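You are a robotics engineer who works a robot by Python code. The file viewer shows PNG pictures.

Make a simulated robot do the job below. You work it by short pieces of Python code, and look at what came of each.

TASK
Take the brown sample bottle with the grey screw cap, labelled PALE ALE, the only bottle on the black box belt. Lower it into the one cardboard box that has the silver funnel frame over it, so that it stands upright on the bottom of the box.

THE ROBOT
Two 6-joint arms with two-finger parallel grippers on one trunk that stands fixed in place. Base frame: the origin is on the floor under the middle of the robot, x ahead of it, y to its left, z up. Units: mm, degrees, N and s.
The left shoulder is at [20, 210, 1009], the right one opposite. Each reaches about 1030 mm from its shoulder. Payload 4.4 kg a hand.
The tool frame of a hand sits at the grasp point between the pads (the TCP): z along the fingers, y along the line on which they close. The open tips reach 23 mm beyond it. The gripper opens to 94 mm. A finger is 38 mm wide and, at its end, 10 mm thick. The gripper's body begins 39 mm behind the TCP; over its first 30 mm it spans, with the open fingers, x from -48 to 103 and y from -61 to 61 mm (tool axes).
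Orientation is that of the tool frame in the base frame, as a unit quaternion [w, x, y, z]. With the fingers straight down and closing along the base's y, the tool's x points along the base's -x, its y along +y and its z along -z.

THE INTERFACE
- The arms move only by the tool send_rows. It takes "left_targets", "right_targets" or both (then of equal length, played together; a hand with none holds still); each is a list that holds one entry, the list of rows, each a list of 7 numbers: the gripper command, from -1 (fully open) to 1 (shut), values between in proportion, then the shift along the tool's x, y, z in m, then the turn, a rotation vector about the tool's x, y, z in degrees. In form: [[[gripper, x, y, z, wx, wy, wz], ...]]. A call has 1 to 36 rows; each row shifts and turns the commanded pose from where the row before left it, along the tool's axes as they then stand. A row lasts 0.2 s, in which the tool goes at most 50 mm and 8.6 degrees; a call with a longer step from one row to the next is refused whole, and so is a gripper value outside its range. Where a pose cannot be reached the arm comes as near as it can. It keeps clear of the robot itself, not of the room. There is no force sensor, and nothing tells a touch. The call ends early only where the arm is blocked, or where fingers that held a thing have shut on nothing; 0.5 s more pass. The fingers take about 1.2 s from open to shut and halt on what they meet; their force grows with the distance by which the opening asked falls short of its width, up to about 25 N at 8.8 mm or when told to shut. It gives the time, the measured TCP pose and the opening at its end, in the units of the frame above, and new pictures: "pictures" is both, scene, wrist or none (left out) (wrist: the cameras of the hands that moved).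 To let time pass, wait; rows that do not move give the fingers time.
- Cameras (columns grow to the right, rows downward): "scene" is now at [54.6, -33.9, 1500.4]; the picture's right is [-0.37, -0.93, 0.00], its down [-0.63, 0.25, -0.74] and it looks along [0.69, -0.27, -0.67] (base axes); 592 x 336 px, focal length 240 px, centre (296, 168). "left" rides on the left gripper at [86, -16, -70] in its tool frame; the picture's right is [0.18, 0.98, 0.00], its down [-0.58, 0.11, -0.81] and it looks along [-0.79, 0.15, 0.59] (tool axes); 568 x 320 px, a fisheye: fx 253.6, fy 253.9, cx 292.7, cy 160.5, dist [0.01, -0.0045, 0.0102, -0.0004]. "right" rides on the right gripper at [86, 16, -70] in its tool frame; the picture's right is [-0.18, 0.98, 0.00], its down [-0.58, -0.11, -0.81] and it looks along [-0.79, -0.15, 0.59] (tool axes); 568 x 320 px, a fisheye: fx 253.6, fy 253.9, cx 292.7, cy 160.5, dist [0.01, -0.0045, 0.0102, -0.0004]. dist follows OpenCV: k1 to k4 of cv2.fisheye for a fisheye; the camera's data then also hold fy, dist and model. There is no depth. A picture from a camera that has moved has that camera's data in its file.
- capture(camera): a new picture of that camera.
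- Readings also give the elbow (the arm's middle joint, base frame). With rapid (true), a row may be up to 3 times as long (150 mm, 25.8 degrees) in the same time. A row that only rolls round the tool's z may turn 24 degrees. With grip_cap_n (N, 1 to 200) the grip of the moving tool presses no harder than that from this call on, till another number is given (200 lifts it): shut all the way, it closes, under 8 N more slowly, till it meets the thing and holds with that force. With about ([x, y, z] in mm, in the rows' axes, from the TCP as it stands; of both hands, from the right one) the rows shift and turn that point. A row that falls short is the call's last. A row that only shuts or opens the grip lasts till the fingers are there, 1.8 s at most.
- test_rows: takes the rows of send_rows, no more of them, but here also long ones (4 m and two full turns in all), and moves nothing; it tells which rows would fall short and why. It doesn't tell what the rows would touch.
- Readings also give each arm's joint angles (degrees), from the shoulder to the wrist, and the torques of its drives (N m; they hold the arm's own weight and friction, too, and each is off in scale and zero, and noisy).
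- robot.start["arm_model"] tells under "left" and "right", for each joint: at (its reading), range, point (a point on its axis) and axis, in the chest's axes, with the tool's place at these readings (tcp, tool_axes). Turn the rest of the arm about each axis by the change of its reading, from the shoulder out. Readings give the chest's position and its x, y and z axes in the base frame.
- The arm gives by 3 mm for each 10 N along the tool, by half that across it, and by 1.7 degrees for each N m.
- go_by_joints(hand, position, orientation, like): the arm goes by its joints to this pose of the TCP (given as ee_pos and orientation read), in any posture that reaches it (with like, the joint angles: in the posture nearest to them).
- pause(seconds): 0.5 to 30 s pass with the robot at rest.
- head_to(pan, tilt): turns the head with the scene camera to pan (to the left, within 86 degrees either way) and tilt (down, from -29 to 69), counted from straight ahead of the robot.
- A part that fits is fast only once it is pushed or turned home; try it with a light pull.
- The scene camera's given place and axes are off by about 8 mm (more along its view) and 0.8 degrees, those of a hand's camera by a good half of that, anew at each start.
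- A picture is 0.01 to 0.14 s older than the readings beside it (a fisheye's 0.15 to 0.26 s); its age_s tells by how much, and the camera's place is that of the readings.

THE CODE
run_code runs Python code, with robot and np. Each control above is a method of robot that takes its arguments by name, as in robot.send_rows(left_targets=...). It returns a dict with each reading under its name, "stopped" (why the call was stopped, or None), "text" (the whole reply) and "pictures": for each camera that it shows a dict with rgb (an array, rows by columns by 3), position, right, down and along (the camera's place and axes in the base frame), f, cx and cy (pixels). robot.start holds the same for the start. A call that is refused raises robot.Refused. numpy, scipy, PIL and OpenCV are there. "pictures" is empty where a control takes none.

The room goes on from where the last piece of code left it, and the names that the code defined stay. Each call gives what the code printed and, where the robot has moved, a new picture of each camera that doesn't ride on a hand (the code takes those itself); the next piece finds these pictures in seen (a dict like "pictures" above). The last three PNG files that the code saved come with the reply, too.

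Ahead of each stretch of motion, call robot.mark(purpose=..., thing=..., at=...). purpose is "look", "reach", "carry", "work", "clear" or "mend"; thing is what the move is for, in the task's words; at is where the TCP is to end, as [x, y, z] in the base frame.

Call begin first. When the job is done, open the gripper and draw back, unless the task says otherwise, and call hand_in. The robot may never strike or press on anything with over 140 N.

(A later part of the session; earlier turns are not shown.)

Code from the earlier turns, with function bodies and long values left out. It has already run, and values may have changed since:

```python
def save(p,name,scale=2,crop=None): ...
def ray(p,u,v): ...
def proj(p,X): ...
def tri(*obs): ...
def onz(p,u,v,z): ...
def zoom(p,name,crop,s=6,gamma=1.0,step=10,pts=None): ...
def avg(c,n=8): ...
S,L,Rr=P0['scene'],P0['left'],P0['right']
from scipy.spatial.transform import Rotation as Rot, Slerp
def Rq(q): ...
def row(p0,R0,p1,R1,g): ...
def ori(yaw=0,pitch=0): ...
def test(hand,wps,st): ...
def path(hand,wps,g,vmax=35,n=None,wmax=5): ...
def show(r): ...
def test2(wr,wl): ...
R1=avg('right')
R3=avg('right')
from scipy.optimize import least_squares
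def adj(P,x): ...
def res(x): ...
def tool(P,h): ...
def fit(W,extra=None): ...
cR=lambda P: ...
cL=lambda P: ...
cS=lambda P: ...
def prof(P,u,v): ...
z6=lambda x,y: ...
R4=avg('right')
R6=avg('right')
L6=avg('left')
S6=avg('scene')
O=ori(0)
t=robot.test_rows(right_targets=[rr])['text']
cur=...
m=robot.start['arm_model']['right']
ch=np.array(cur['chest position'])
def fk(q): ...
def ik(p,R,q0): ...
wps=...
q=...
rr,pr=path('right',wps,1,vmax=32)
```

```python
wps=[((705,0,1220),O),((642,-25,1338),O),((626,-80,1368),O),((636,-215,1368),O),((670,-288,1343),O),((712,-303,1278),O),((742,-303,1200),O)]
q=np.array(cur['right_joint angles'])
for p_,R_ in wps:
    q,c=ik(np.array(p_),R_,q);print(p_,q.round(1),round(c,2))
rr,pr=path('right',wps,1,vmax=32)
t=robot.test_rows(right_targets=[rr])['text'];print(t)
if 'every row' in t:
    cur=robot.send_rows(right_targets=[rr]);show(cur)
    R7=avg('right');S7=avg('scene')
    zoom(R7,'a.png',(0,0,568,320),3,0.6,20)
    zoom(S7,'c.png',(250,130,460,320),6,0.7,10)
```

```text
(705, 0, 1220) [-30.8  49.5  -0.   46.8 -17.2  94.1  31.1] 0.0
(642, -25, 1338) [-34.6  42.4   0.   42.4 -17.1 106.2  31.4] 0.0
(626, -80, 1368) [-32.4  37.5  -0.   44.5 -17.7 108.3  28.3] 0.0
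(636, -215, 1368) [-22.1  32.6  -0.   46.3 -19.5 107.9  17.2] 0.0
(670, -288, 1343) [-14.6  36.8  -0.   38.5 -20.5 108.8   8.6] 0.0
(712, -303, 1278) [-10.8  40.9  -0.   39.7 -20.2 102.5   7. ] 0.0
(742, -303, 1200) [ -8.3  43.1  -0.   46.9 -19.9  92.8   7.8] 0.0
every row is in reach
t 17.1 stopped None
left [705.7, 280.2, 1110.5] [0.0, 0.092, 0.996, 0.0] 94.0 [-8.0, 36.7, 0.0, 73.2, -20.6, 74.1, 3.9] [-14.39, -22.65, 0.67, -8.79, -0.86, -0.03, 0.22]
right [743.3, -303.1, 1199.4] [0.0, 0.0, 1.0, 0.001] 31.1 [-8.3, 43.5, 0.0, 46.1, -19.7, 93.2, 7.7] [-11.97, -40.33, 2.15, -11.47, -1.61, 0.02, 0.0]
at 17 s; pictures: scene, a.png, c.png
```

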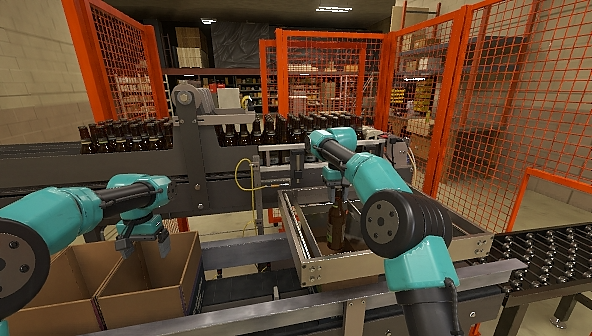

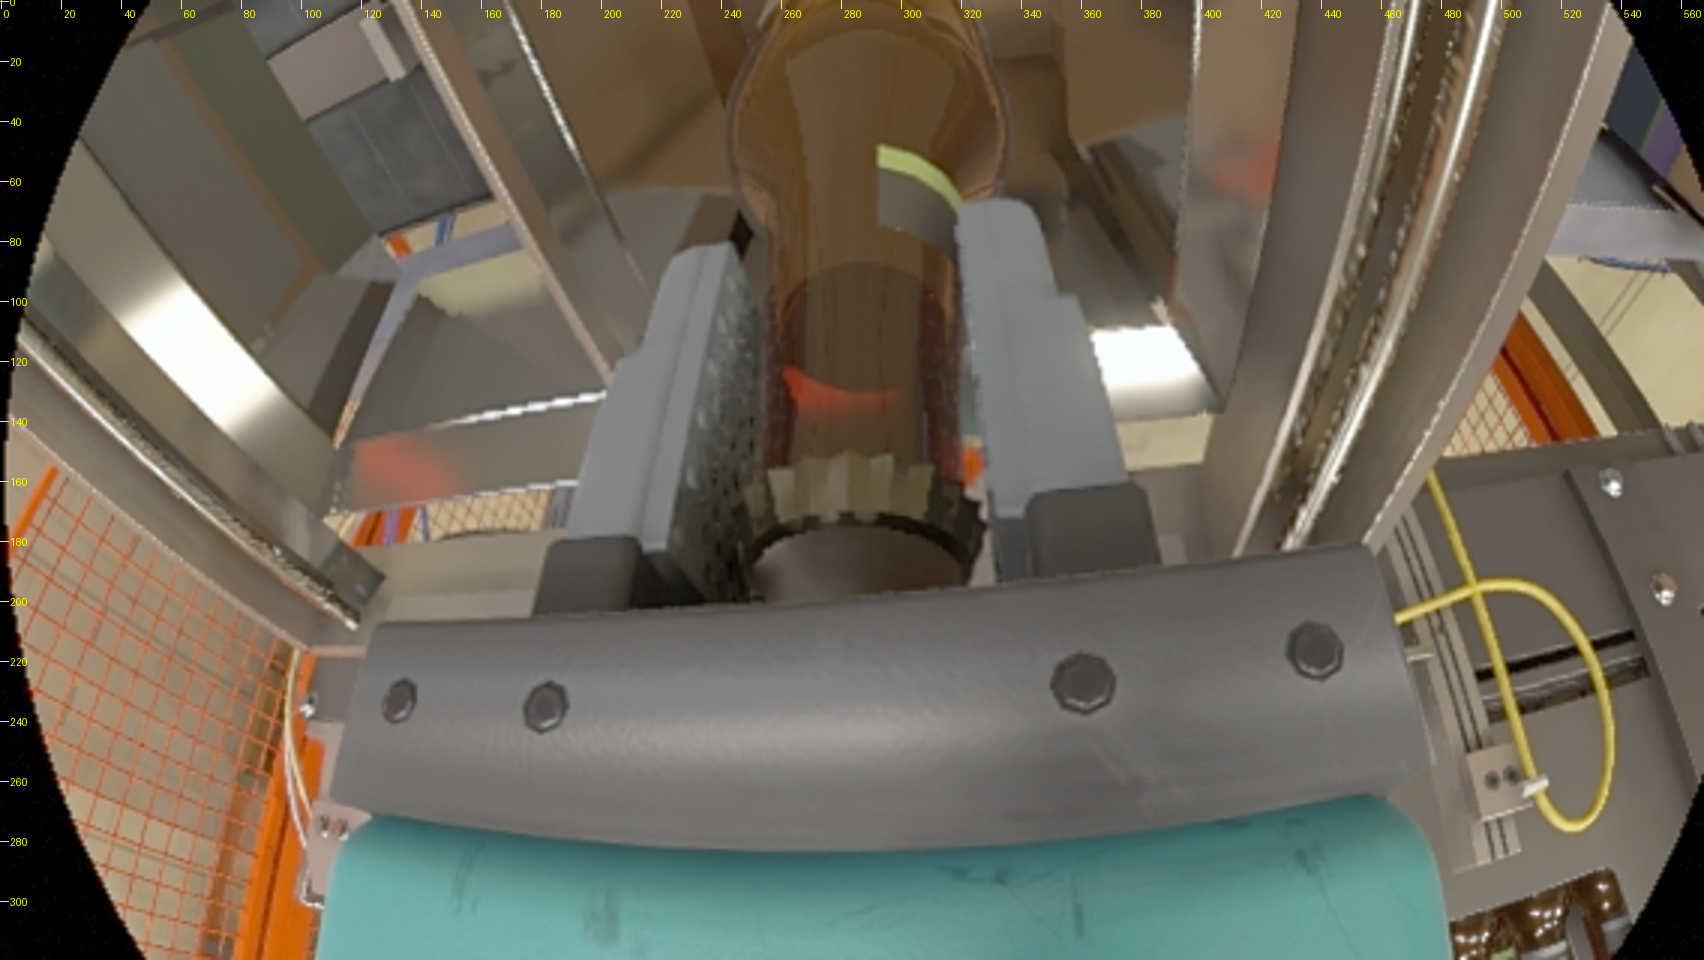

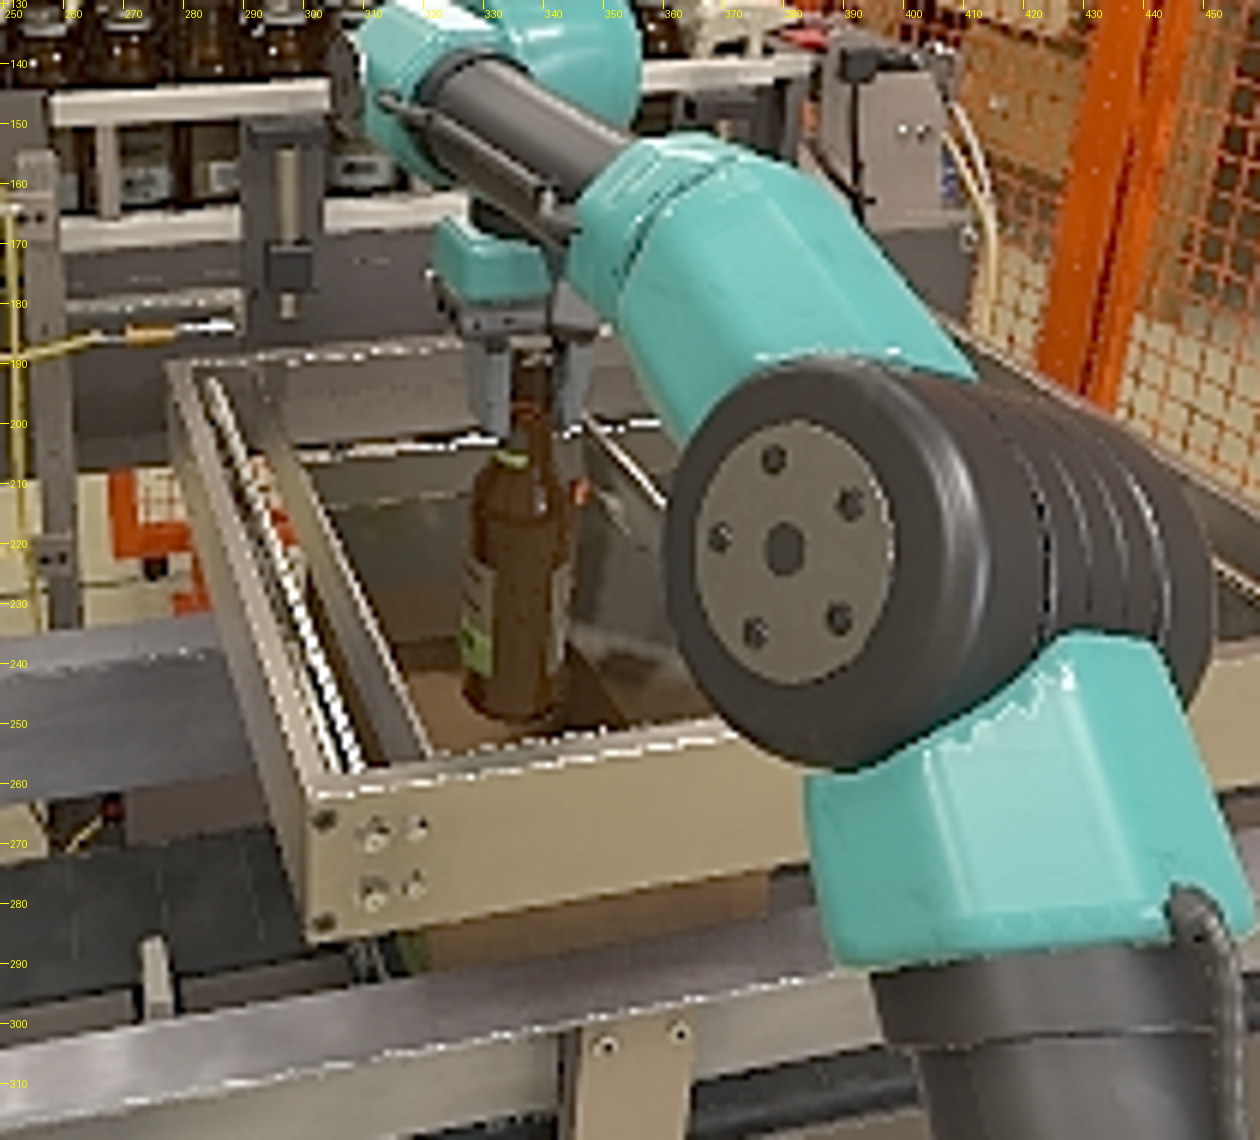

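```python
robot.mark(purpose="carry",thing="brown PALE ALE sample bottle",at=[750,-303,1000])
rr,pr=path('right',[((750,-303,1110),O),((750,-303,1018),O)],1,vmax=28)
cur=robot.send_rows(right_targets=[rr]);show(cur)
R8=avg('right');S8=avg('scene')
def tq(n=15): return np.mean([robot.capture(camera='right')['right_joint torques'] for _ in range(n)],0).round(2)
print(tq())
zoom(R8,'a.png',(0,0,568,320),3,0.55,20)
zoom(S8,'c.png',(250,130,460,320),6,0.7,10)
```

```text
t 19.4 stopped None
left [705.6, 280.1, 1110.5] [0.0, 0.092, 0.996, 0.0] 94.0 [-8.0, 36.7, 0.0, 73.2, -20.6, 74.1, 3.9] [-14.17, -23.99, 0.83, -8.08, -0.58, 0.06, 0.26]
right [749.2, -302.1, 1016.8] [0.0, 0.0, 1.0, 0.001] 31.1 [-3.3, 45.3, 0.0, 69.3, -21.5, 68.1, 11.9] [-11.79, -40.63, 2.53, -11.34, -1.52, -0.2, -0.03]
Traceback (most recent call last):
  File "code21", line 7, in <module>
    print(tq())
          ~~^^
  File "code21", line 6, in tq
    def tq(n=15): return np.mean([robot.capture(camera='right')['right_joint torques'] for _ in range(n)],0).round(2)
                                  ~~~~~~~~~~~~~~~~~~~~~~~~~~~~~^^^^^^^^^^^^^^^^^^^^^^^
KeyError: 'right_joint torques'
at 19 s; pictures: scene
```

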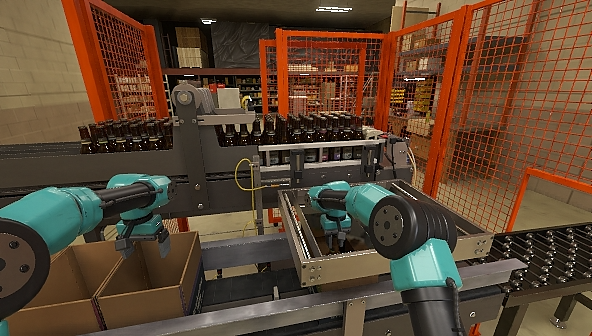

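```python
low=cur
zoom(R8,'a.png',(0,0,568,320),3,0.55,20)
zoom(R8,'b.png',(180,0,400,120),7,0.55,10)
zoom(S8,'c.png',(250,130,460,320),6,0.7,10)
for z in (795,800,805,810):
    X=onz(cR(R1),354.5,49.7,z);Y=onz(cR(Rr),427,65.5,z);Z=onz(cR(R1),266,61.5,z);print(X,Y,Z,proj(cR(R8),X),proj(cR(R8),Z))
```

```text
[ 868.  -209.3  795. ] [ 870.6 -209.   795. ] [ 867.4 -400.6  795. ] [375.05485638  64.67121612] [238.63856597  83.31259833]
[ 865.1 -210.1  800. ] [ 866.7 -211.   800. ] [ 864.5 -399.4  800. ] [375.4204647   64.93887507] [238.23067266  83.67630417]
[ 862.1 -210.9  805. ] [ 862.7 -212.9  805. ] [ 861.5 -398.2  805. ] [375.80005723  65.15325745] [237.78633016  83.99626986]
[ 859.2 -211.8  810. ] [ 858.8 -214.9  810. ] [ 858.6 -397.   810. ] [376.11643306  65.44455375] [237.35093489  84.38401691]
at 19 s; pictures: a.png, b.png, c.png
```

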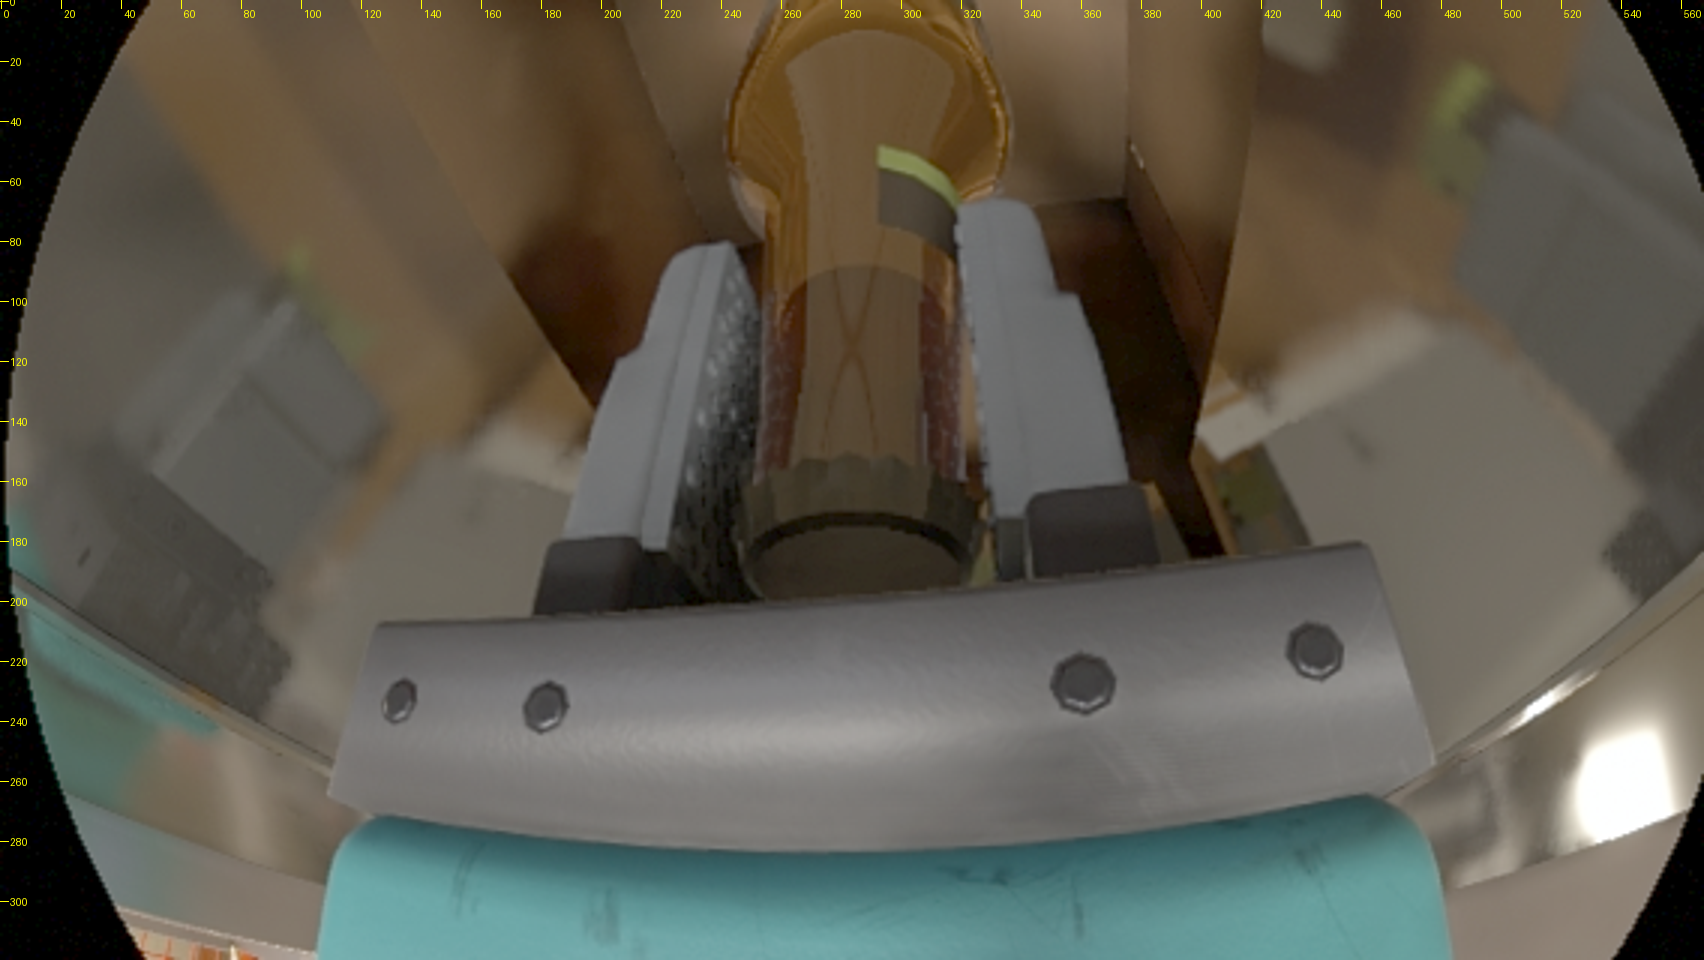

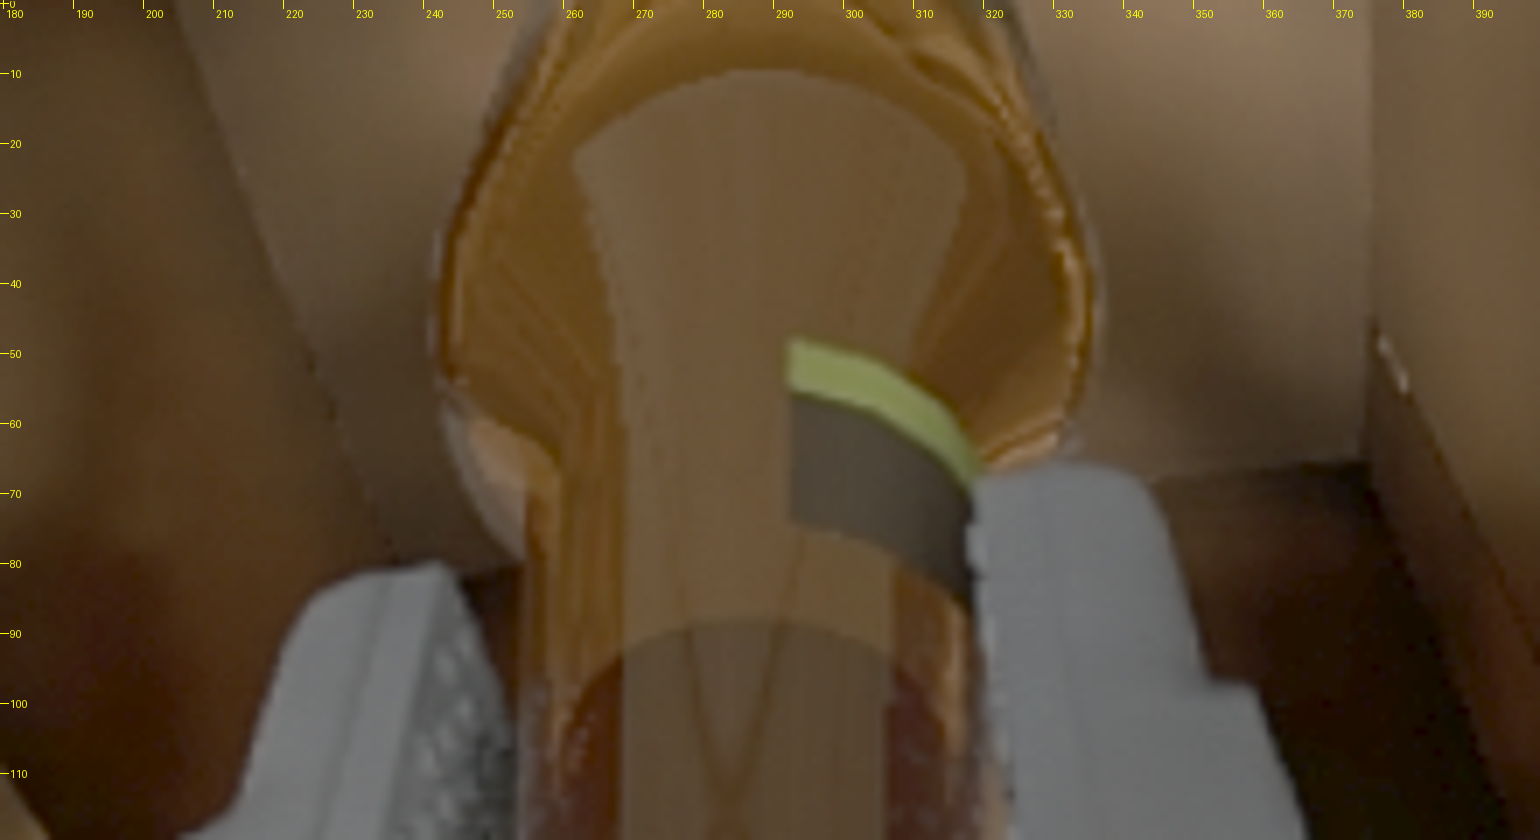

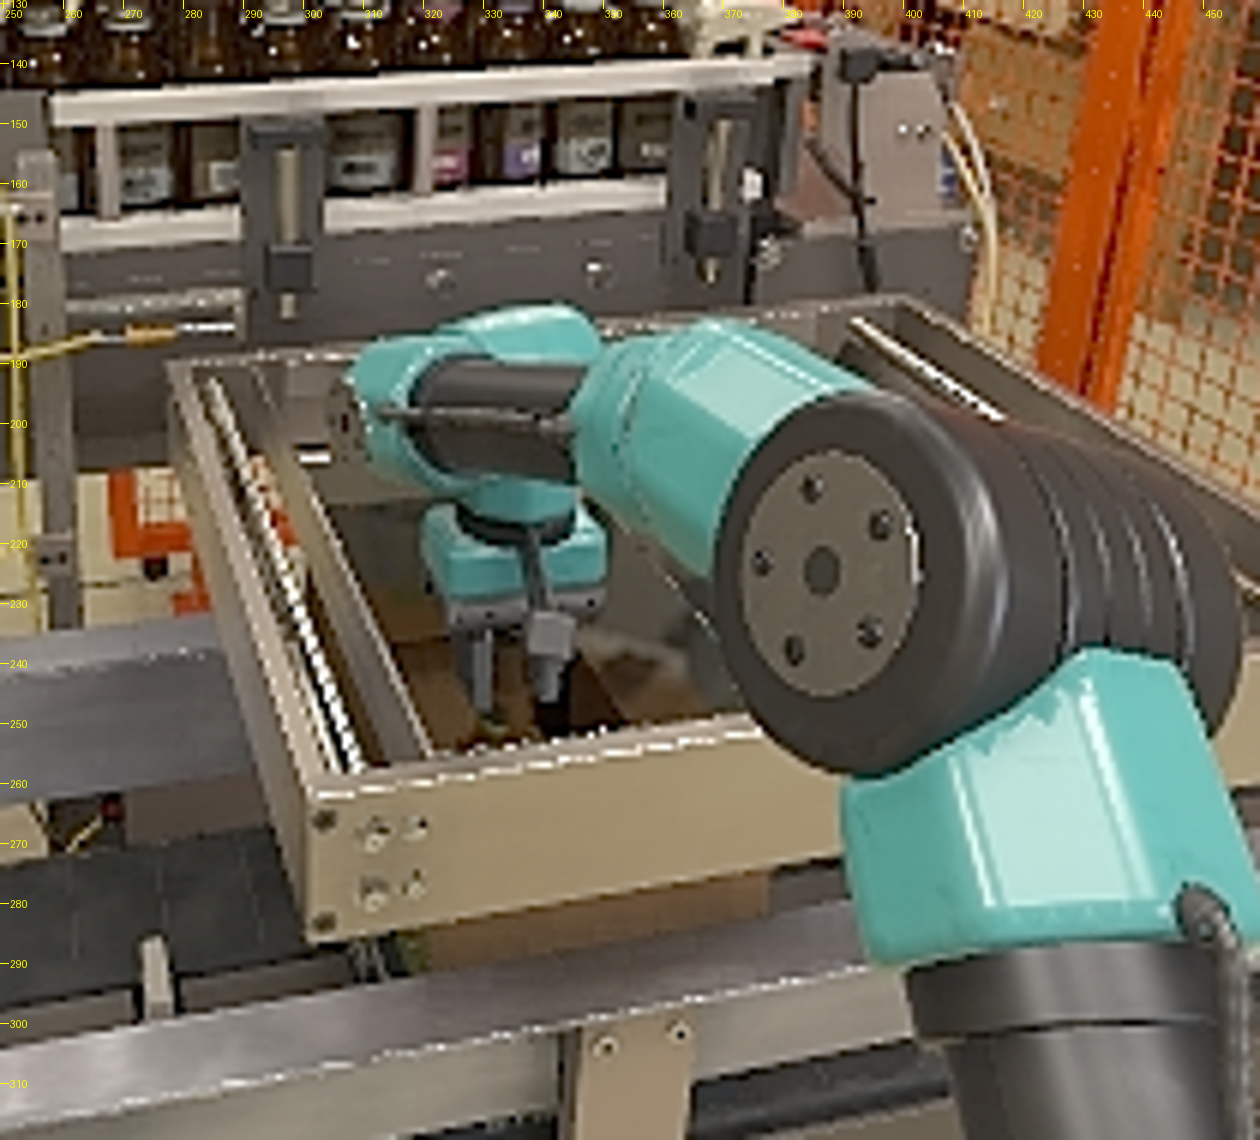

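```python
def ring(c,r,z,n=40): return [np.array([c[0]+r*np.cos(a),c[1]+r*np.sin(a),z]) for a in np.linspace(0,2*np.pi,n)]
for Lh in (195,200,205,210):
    print(Lh,max(proj(cS(S7),X)[1] for X in ring((742,-303),28,1199.4-Lh)).round(1),max(proj(cS(S6),X)[1] for X in ring((739,1),28,1065.3-Lh)).round(1),
      min(proj(cL(L6),X)[1] for X in ring((739,1),28,1065.3-Lh)).round(1),max(proj(cL(L),X)[0] for X in ring((740.3,2),28,995.2-Lh)).round(1))
print('seen 249.5 295.8 19.5 185.3')
print('strip corner',tri((cR(R3),245.5,14.5),(cR(R4),232.5,26.5),(cR(R6),243,8.5)))
print('floor corner',tri((cR(R1),354.5,49.7),(cR(Rr),427,65.5),(cR(R8),374.5,65.3)))
zoom(L6,'a.png',(60,0,140,80),10,0.7,10,[proj(cL(L6),X) for X in ring((739,1),28,1065.3-200)])
```

```text
195 247.8 293.7 22.0 182.3
200 249.0 294.8 20.5 183.5
205 250.2 295.9 19.0 184.8
210 251.4 297.0 17.6 186.0
seen 249.5 295.8 19.5 185.3
strip corner (array([766.6, -70.3, 792.8]), [0.7, 0.5, 1.2])
floor corner (array([ 865.6, -210.9,  800.3]), [1.0, 0.8, 0.5])
at 19 s; pictures: a.png
```

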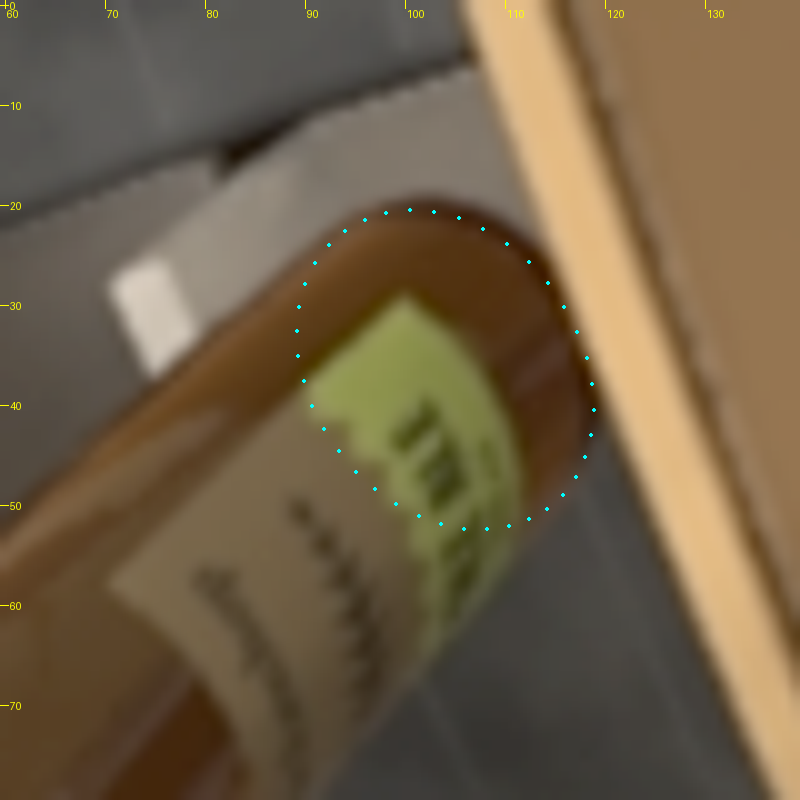

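```python
cur=robot.send_rows(right_targets=[[[1,0,0,d/1000,0,0,0] for d in (5,5,3,2)]]);show(cur)
R9=avg('right')
zoom(R9,'b.png',(180,0,400,220),5,0.55,10)
```

```text
t 20.7 stopped None
left [705.5, 280.1, 1110.6] [0.0, 0.092, 0.996, 0.0] 94.0 [-8.0, 36.7, 0.0, 73.2, -20.6, 74.1, 3.9] [-14.67, -22.65, 1.27, -8.6, -0.53, -0.04, 0.24]
right [748.7, -301.2, 1006.3] [0.001, 0.0, 1.0, 0.0] 31.1 [-3.1, 45.7, 0.0, 70.3, -22.0, 66.6, 12.4] [-10.12, -35.78, 1.68, -8.88, -0.71, 0.14, -0.02]
at 21 s; pictures: scene, b.png
```

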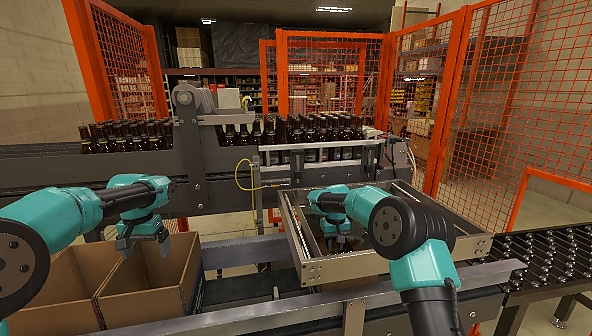

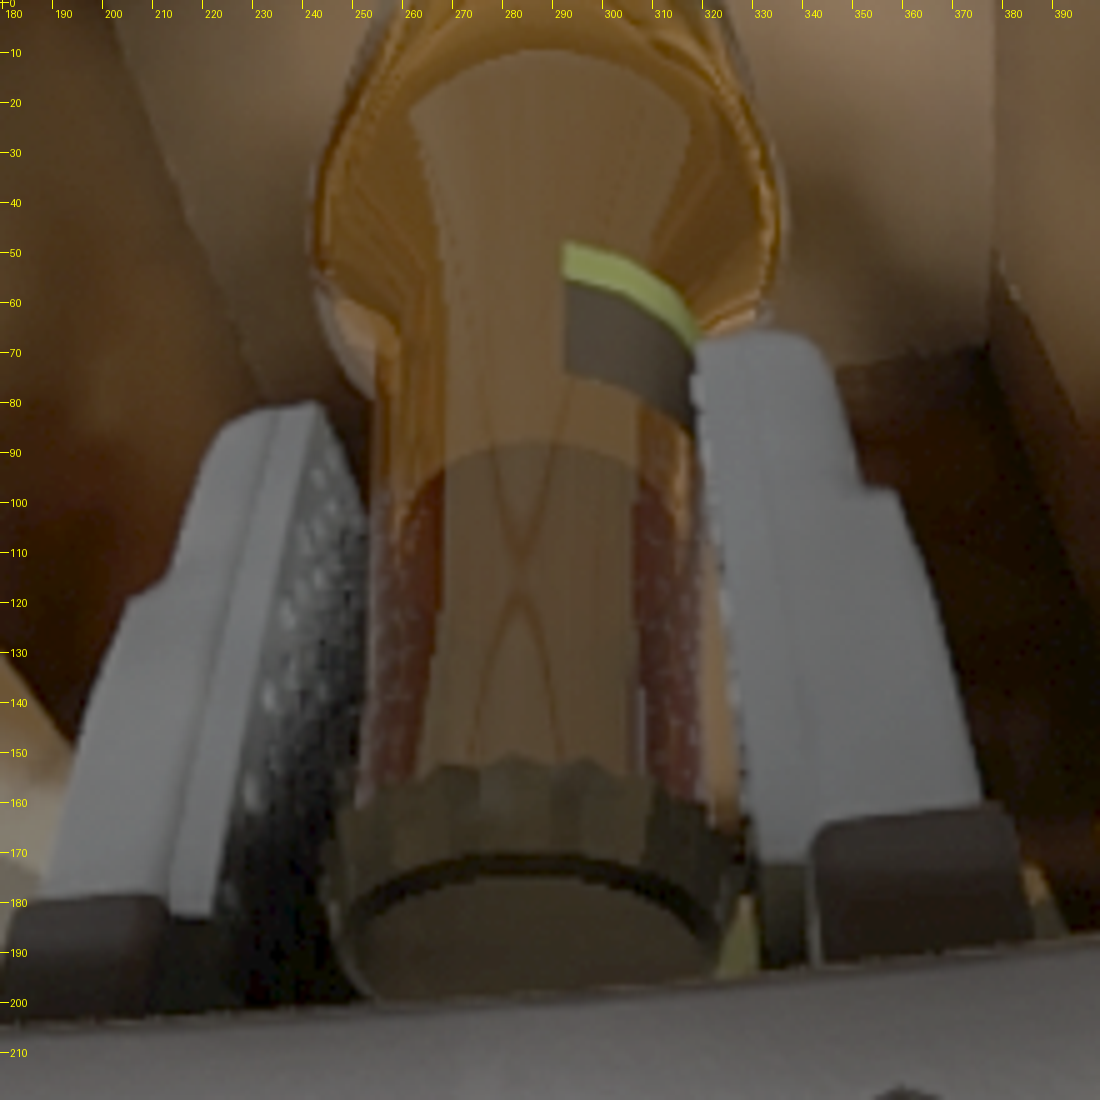

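```python
robot.mark(purpose="clear",thing="brown PALE ALE sample bottle",at=[680,-303,1210])
cur=robot.send_rows(right_targets=[[[-0.35,0,0,0,0,0,0]]]);show(cur)
R10=avg('right')
zoom(R10,'b.png',(140,0,440,220),4,0.55,10)
```

```text
t 21.4 stopped None
left [705.5, 280.2, 1110.6] [0.0, 0.092, 0.996, 0.0] 94.0 [-8.0, 36.7, 0.0, 73.2, -20.6, 74.1, 3.9] [-14.05, -22.32, 1.04, -9.05, -0.58, -0.04, 0.26]
right [749.6, -302.0, 1002.4] [0.001, 0.0, 1.0, 0.001] 63.2 [-3.0, 45.9, 0.0, 70.5, -22.0, 66.3, 12.4] [-10.46, -38.22, 1.91, -9.34, -1.17, -0.13, 0.03]
at 21 s; pictures: scene, b.png
```

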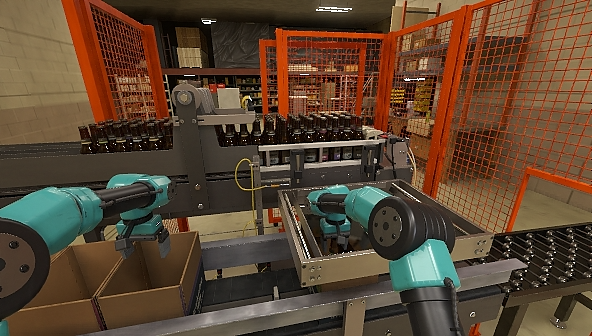

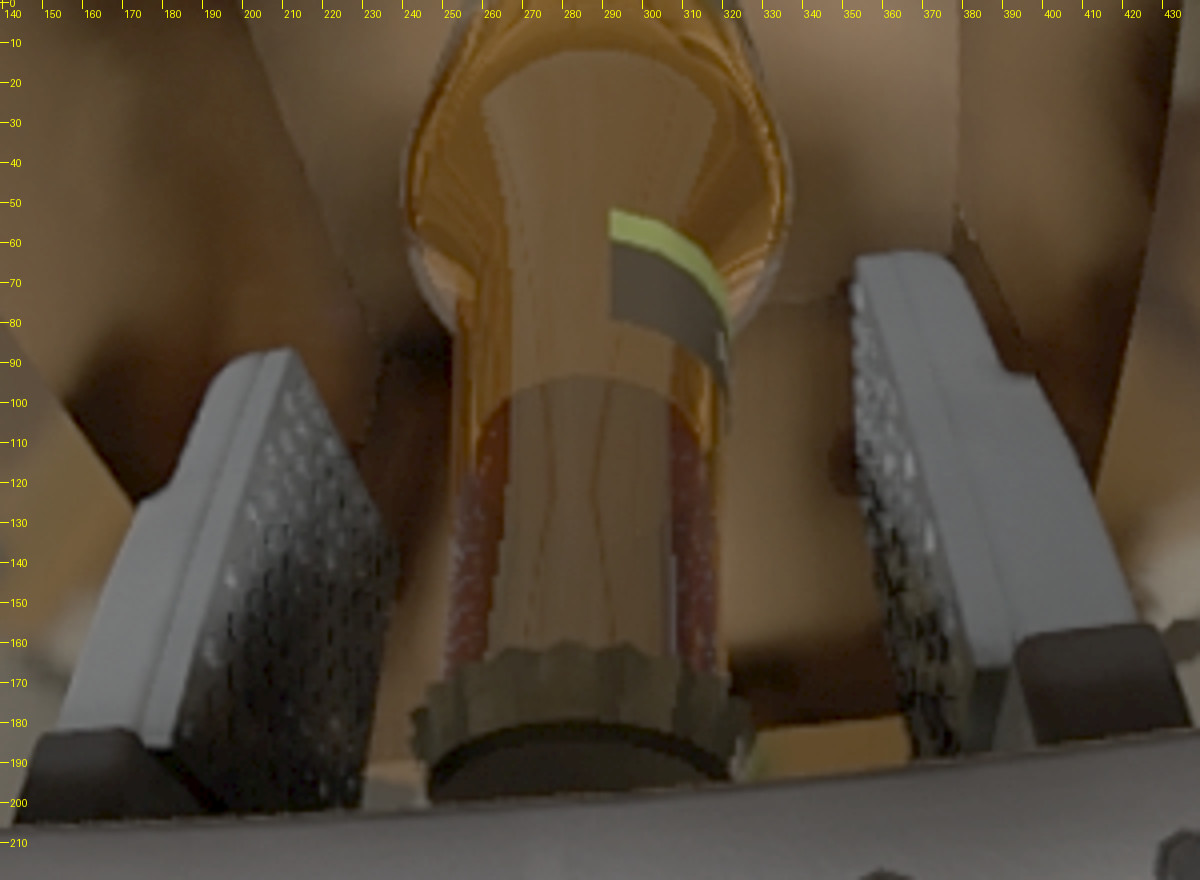

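```python
robot.mark(purpose="clear",thing="brown PALE ALE sample bottle",at=[675,-303,1240])
rr,pr=path('right',[((749.5,-302,1110),O),((725,-302,1190),O),((675,-303,1240),O)],-0.35,vmax=35)
for a,b in zip(rr,pr):
    if b[2]>1130:a[0]=-1
cur=robot.send_rows(right_targets=[rr]);show(cur)
R11=avg('right');S11=avg('scene')
print(proj(cR(R11),[747.5,-302,1028]),proj(cS(S11),[747.5,-302,1028]))
zoom(R11,'a.png',(0,0,568,320),3,0.6,20,[proj(cR(R11),[747.5,-302,1028])]+[proj(cR(R11),X) for X in ring((747.5,-302),29,802)])
zoom(S11,'c.png',(250,130,460,320),6,0.6,10)
```

```text
t 23.9 stopped None
left [705.5, 280.2, 1110.6] [0.0, 0.092, 0.996, 0.0] 94.0 [-8.0, 36.7, 0.0, 73.2, -20.6, 74.1, 3.9] [-14.12, -23.04, 0.78, -8.07, -0.62, -0.03, 0.21]
right [675.5, -303.2, 1240.2] [0.002, 0.001, 1.0, 0.001] 94.1 [-10.3, 31.6, 0.0, 62.4, -19.8, 89.6, 11.1] [-7.88, -31.09, 1.95, -8.87, -1.23, -0.2, -0.08]
[304.60483395  45.00797305] [333.94209479 236.33007474]
at 24 s; pictures: scene, a.png, c.png
```

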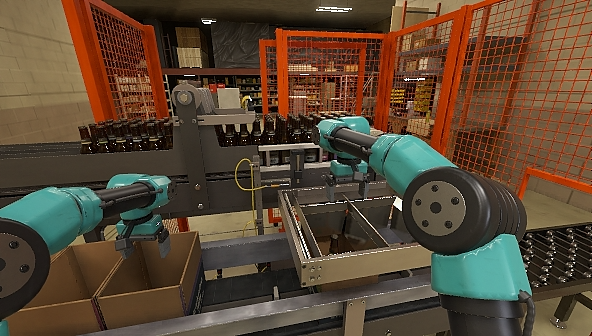

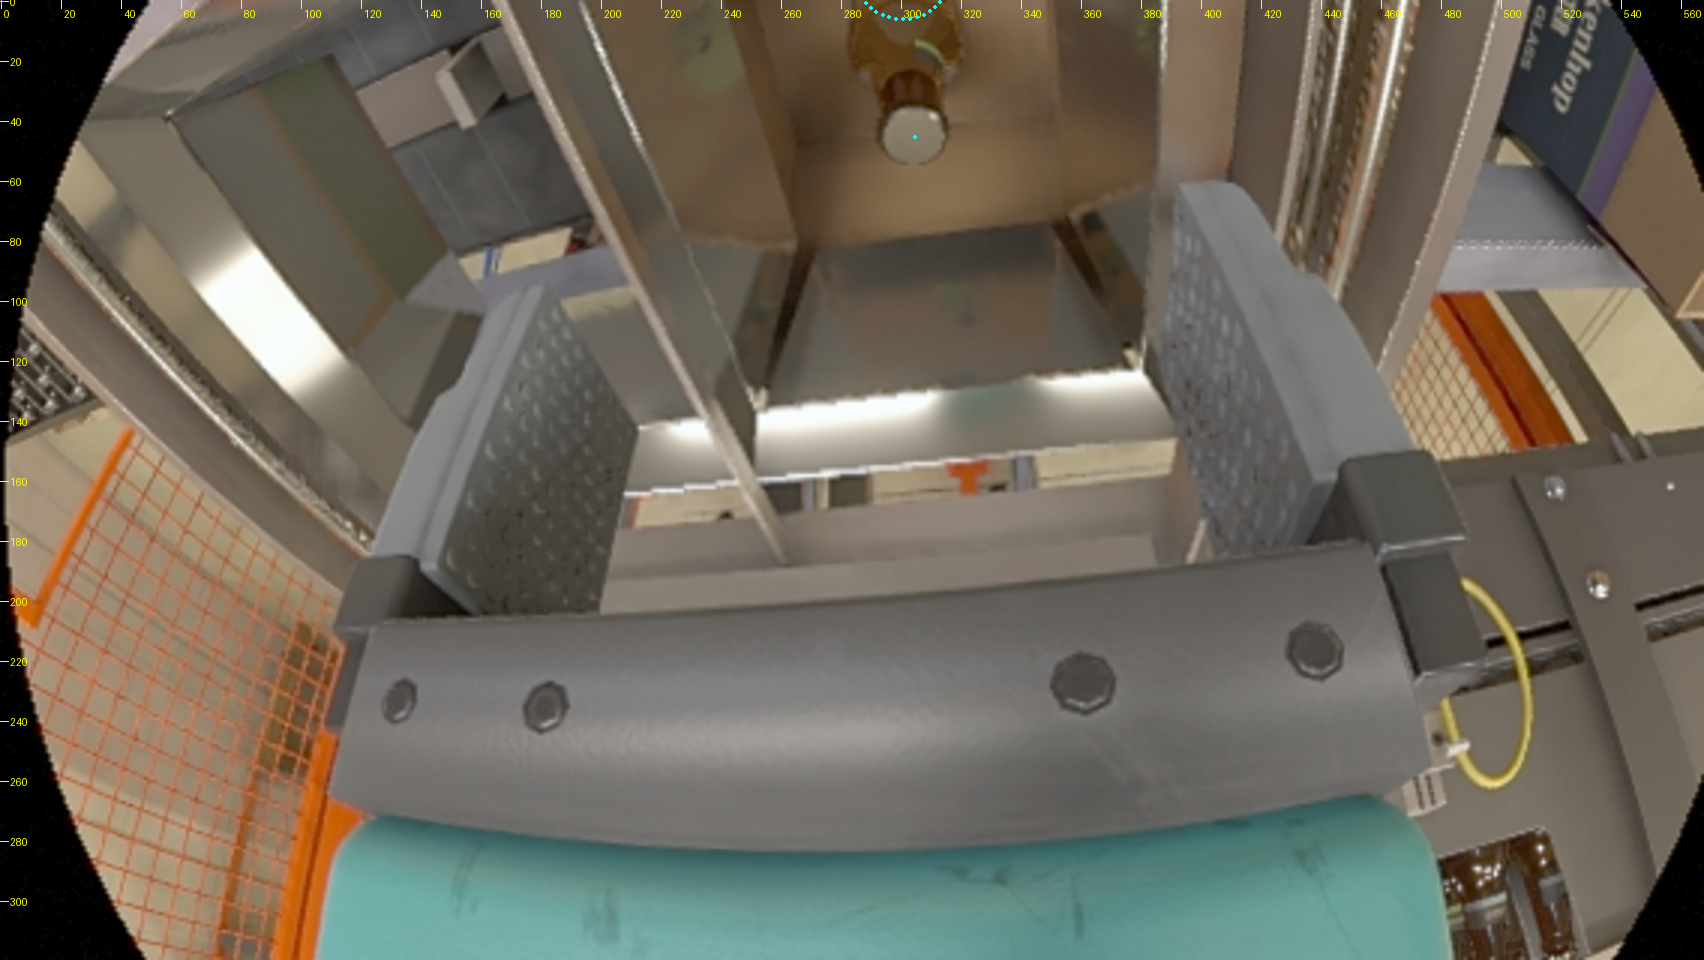

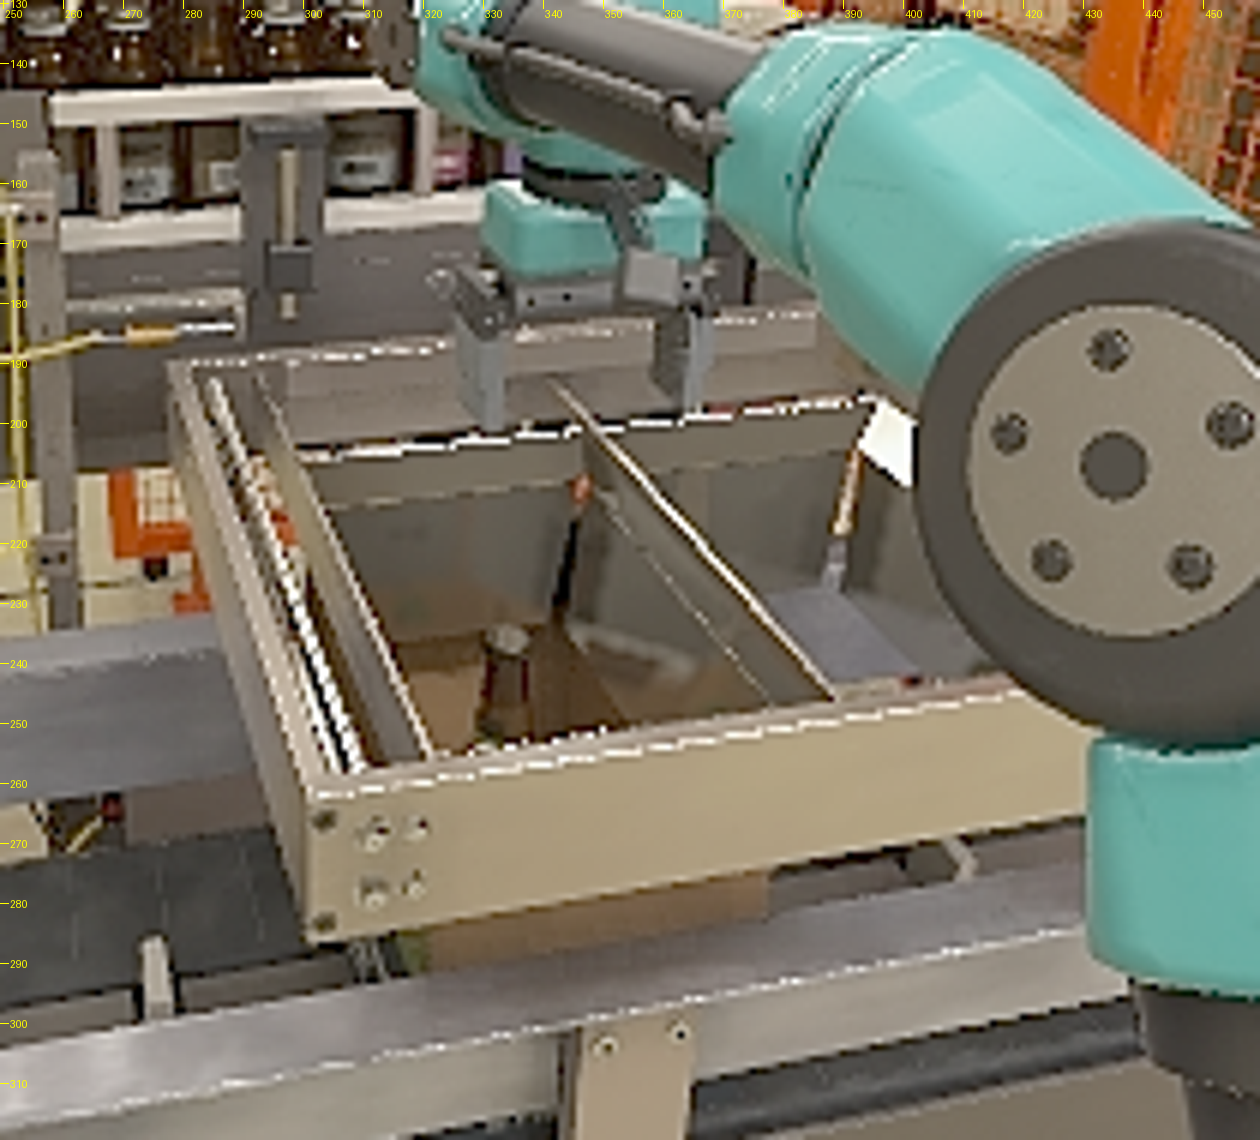

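Request:
hand_in()

```text
Handed in.
```

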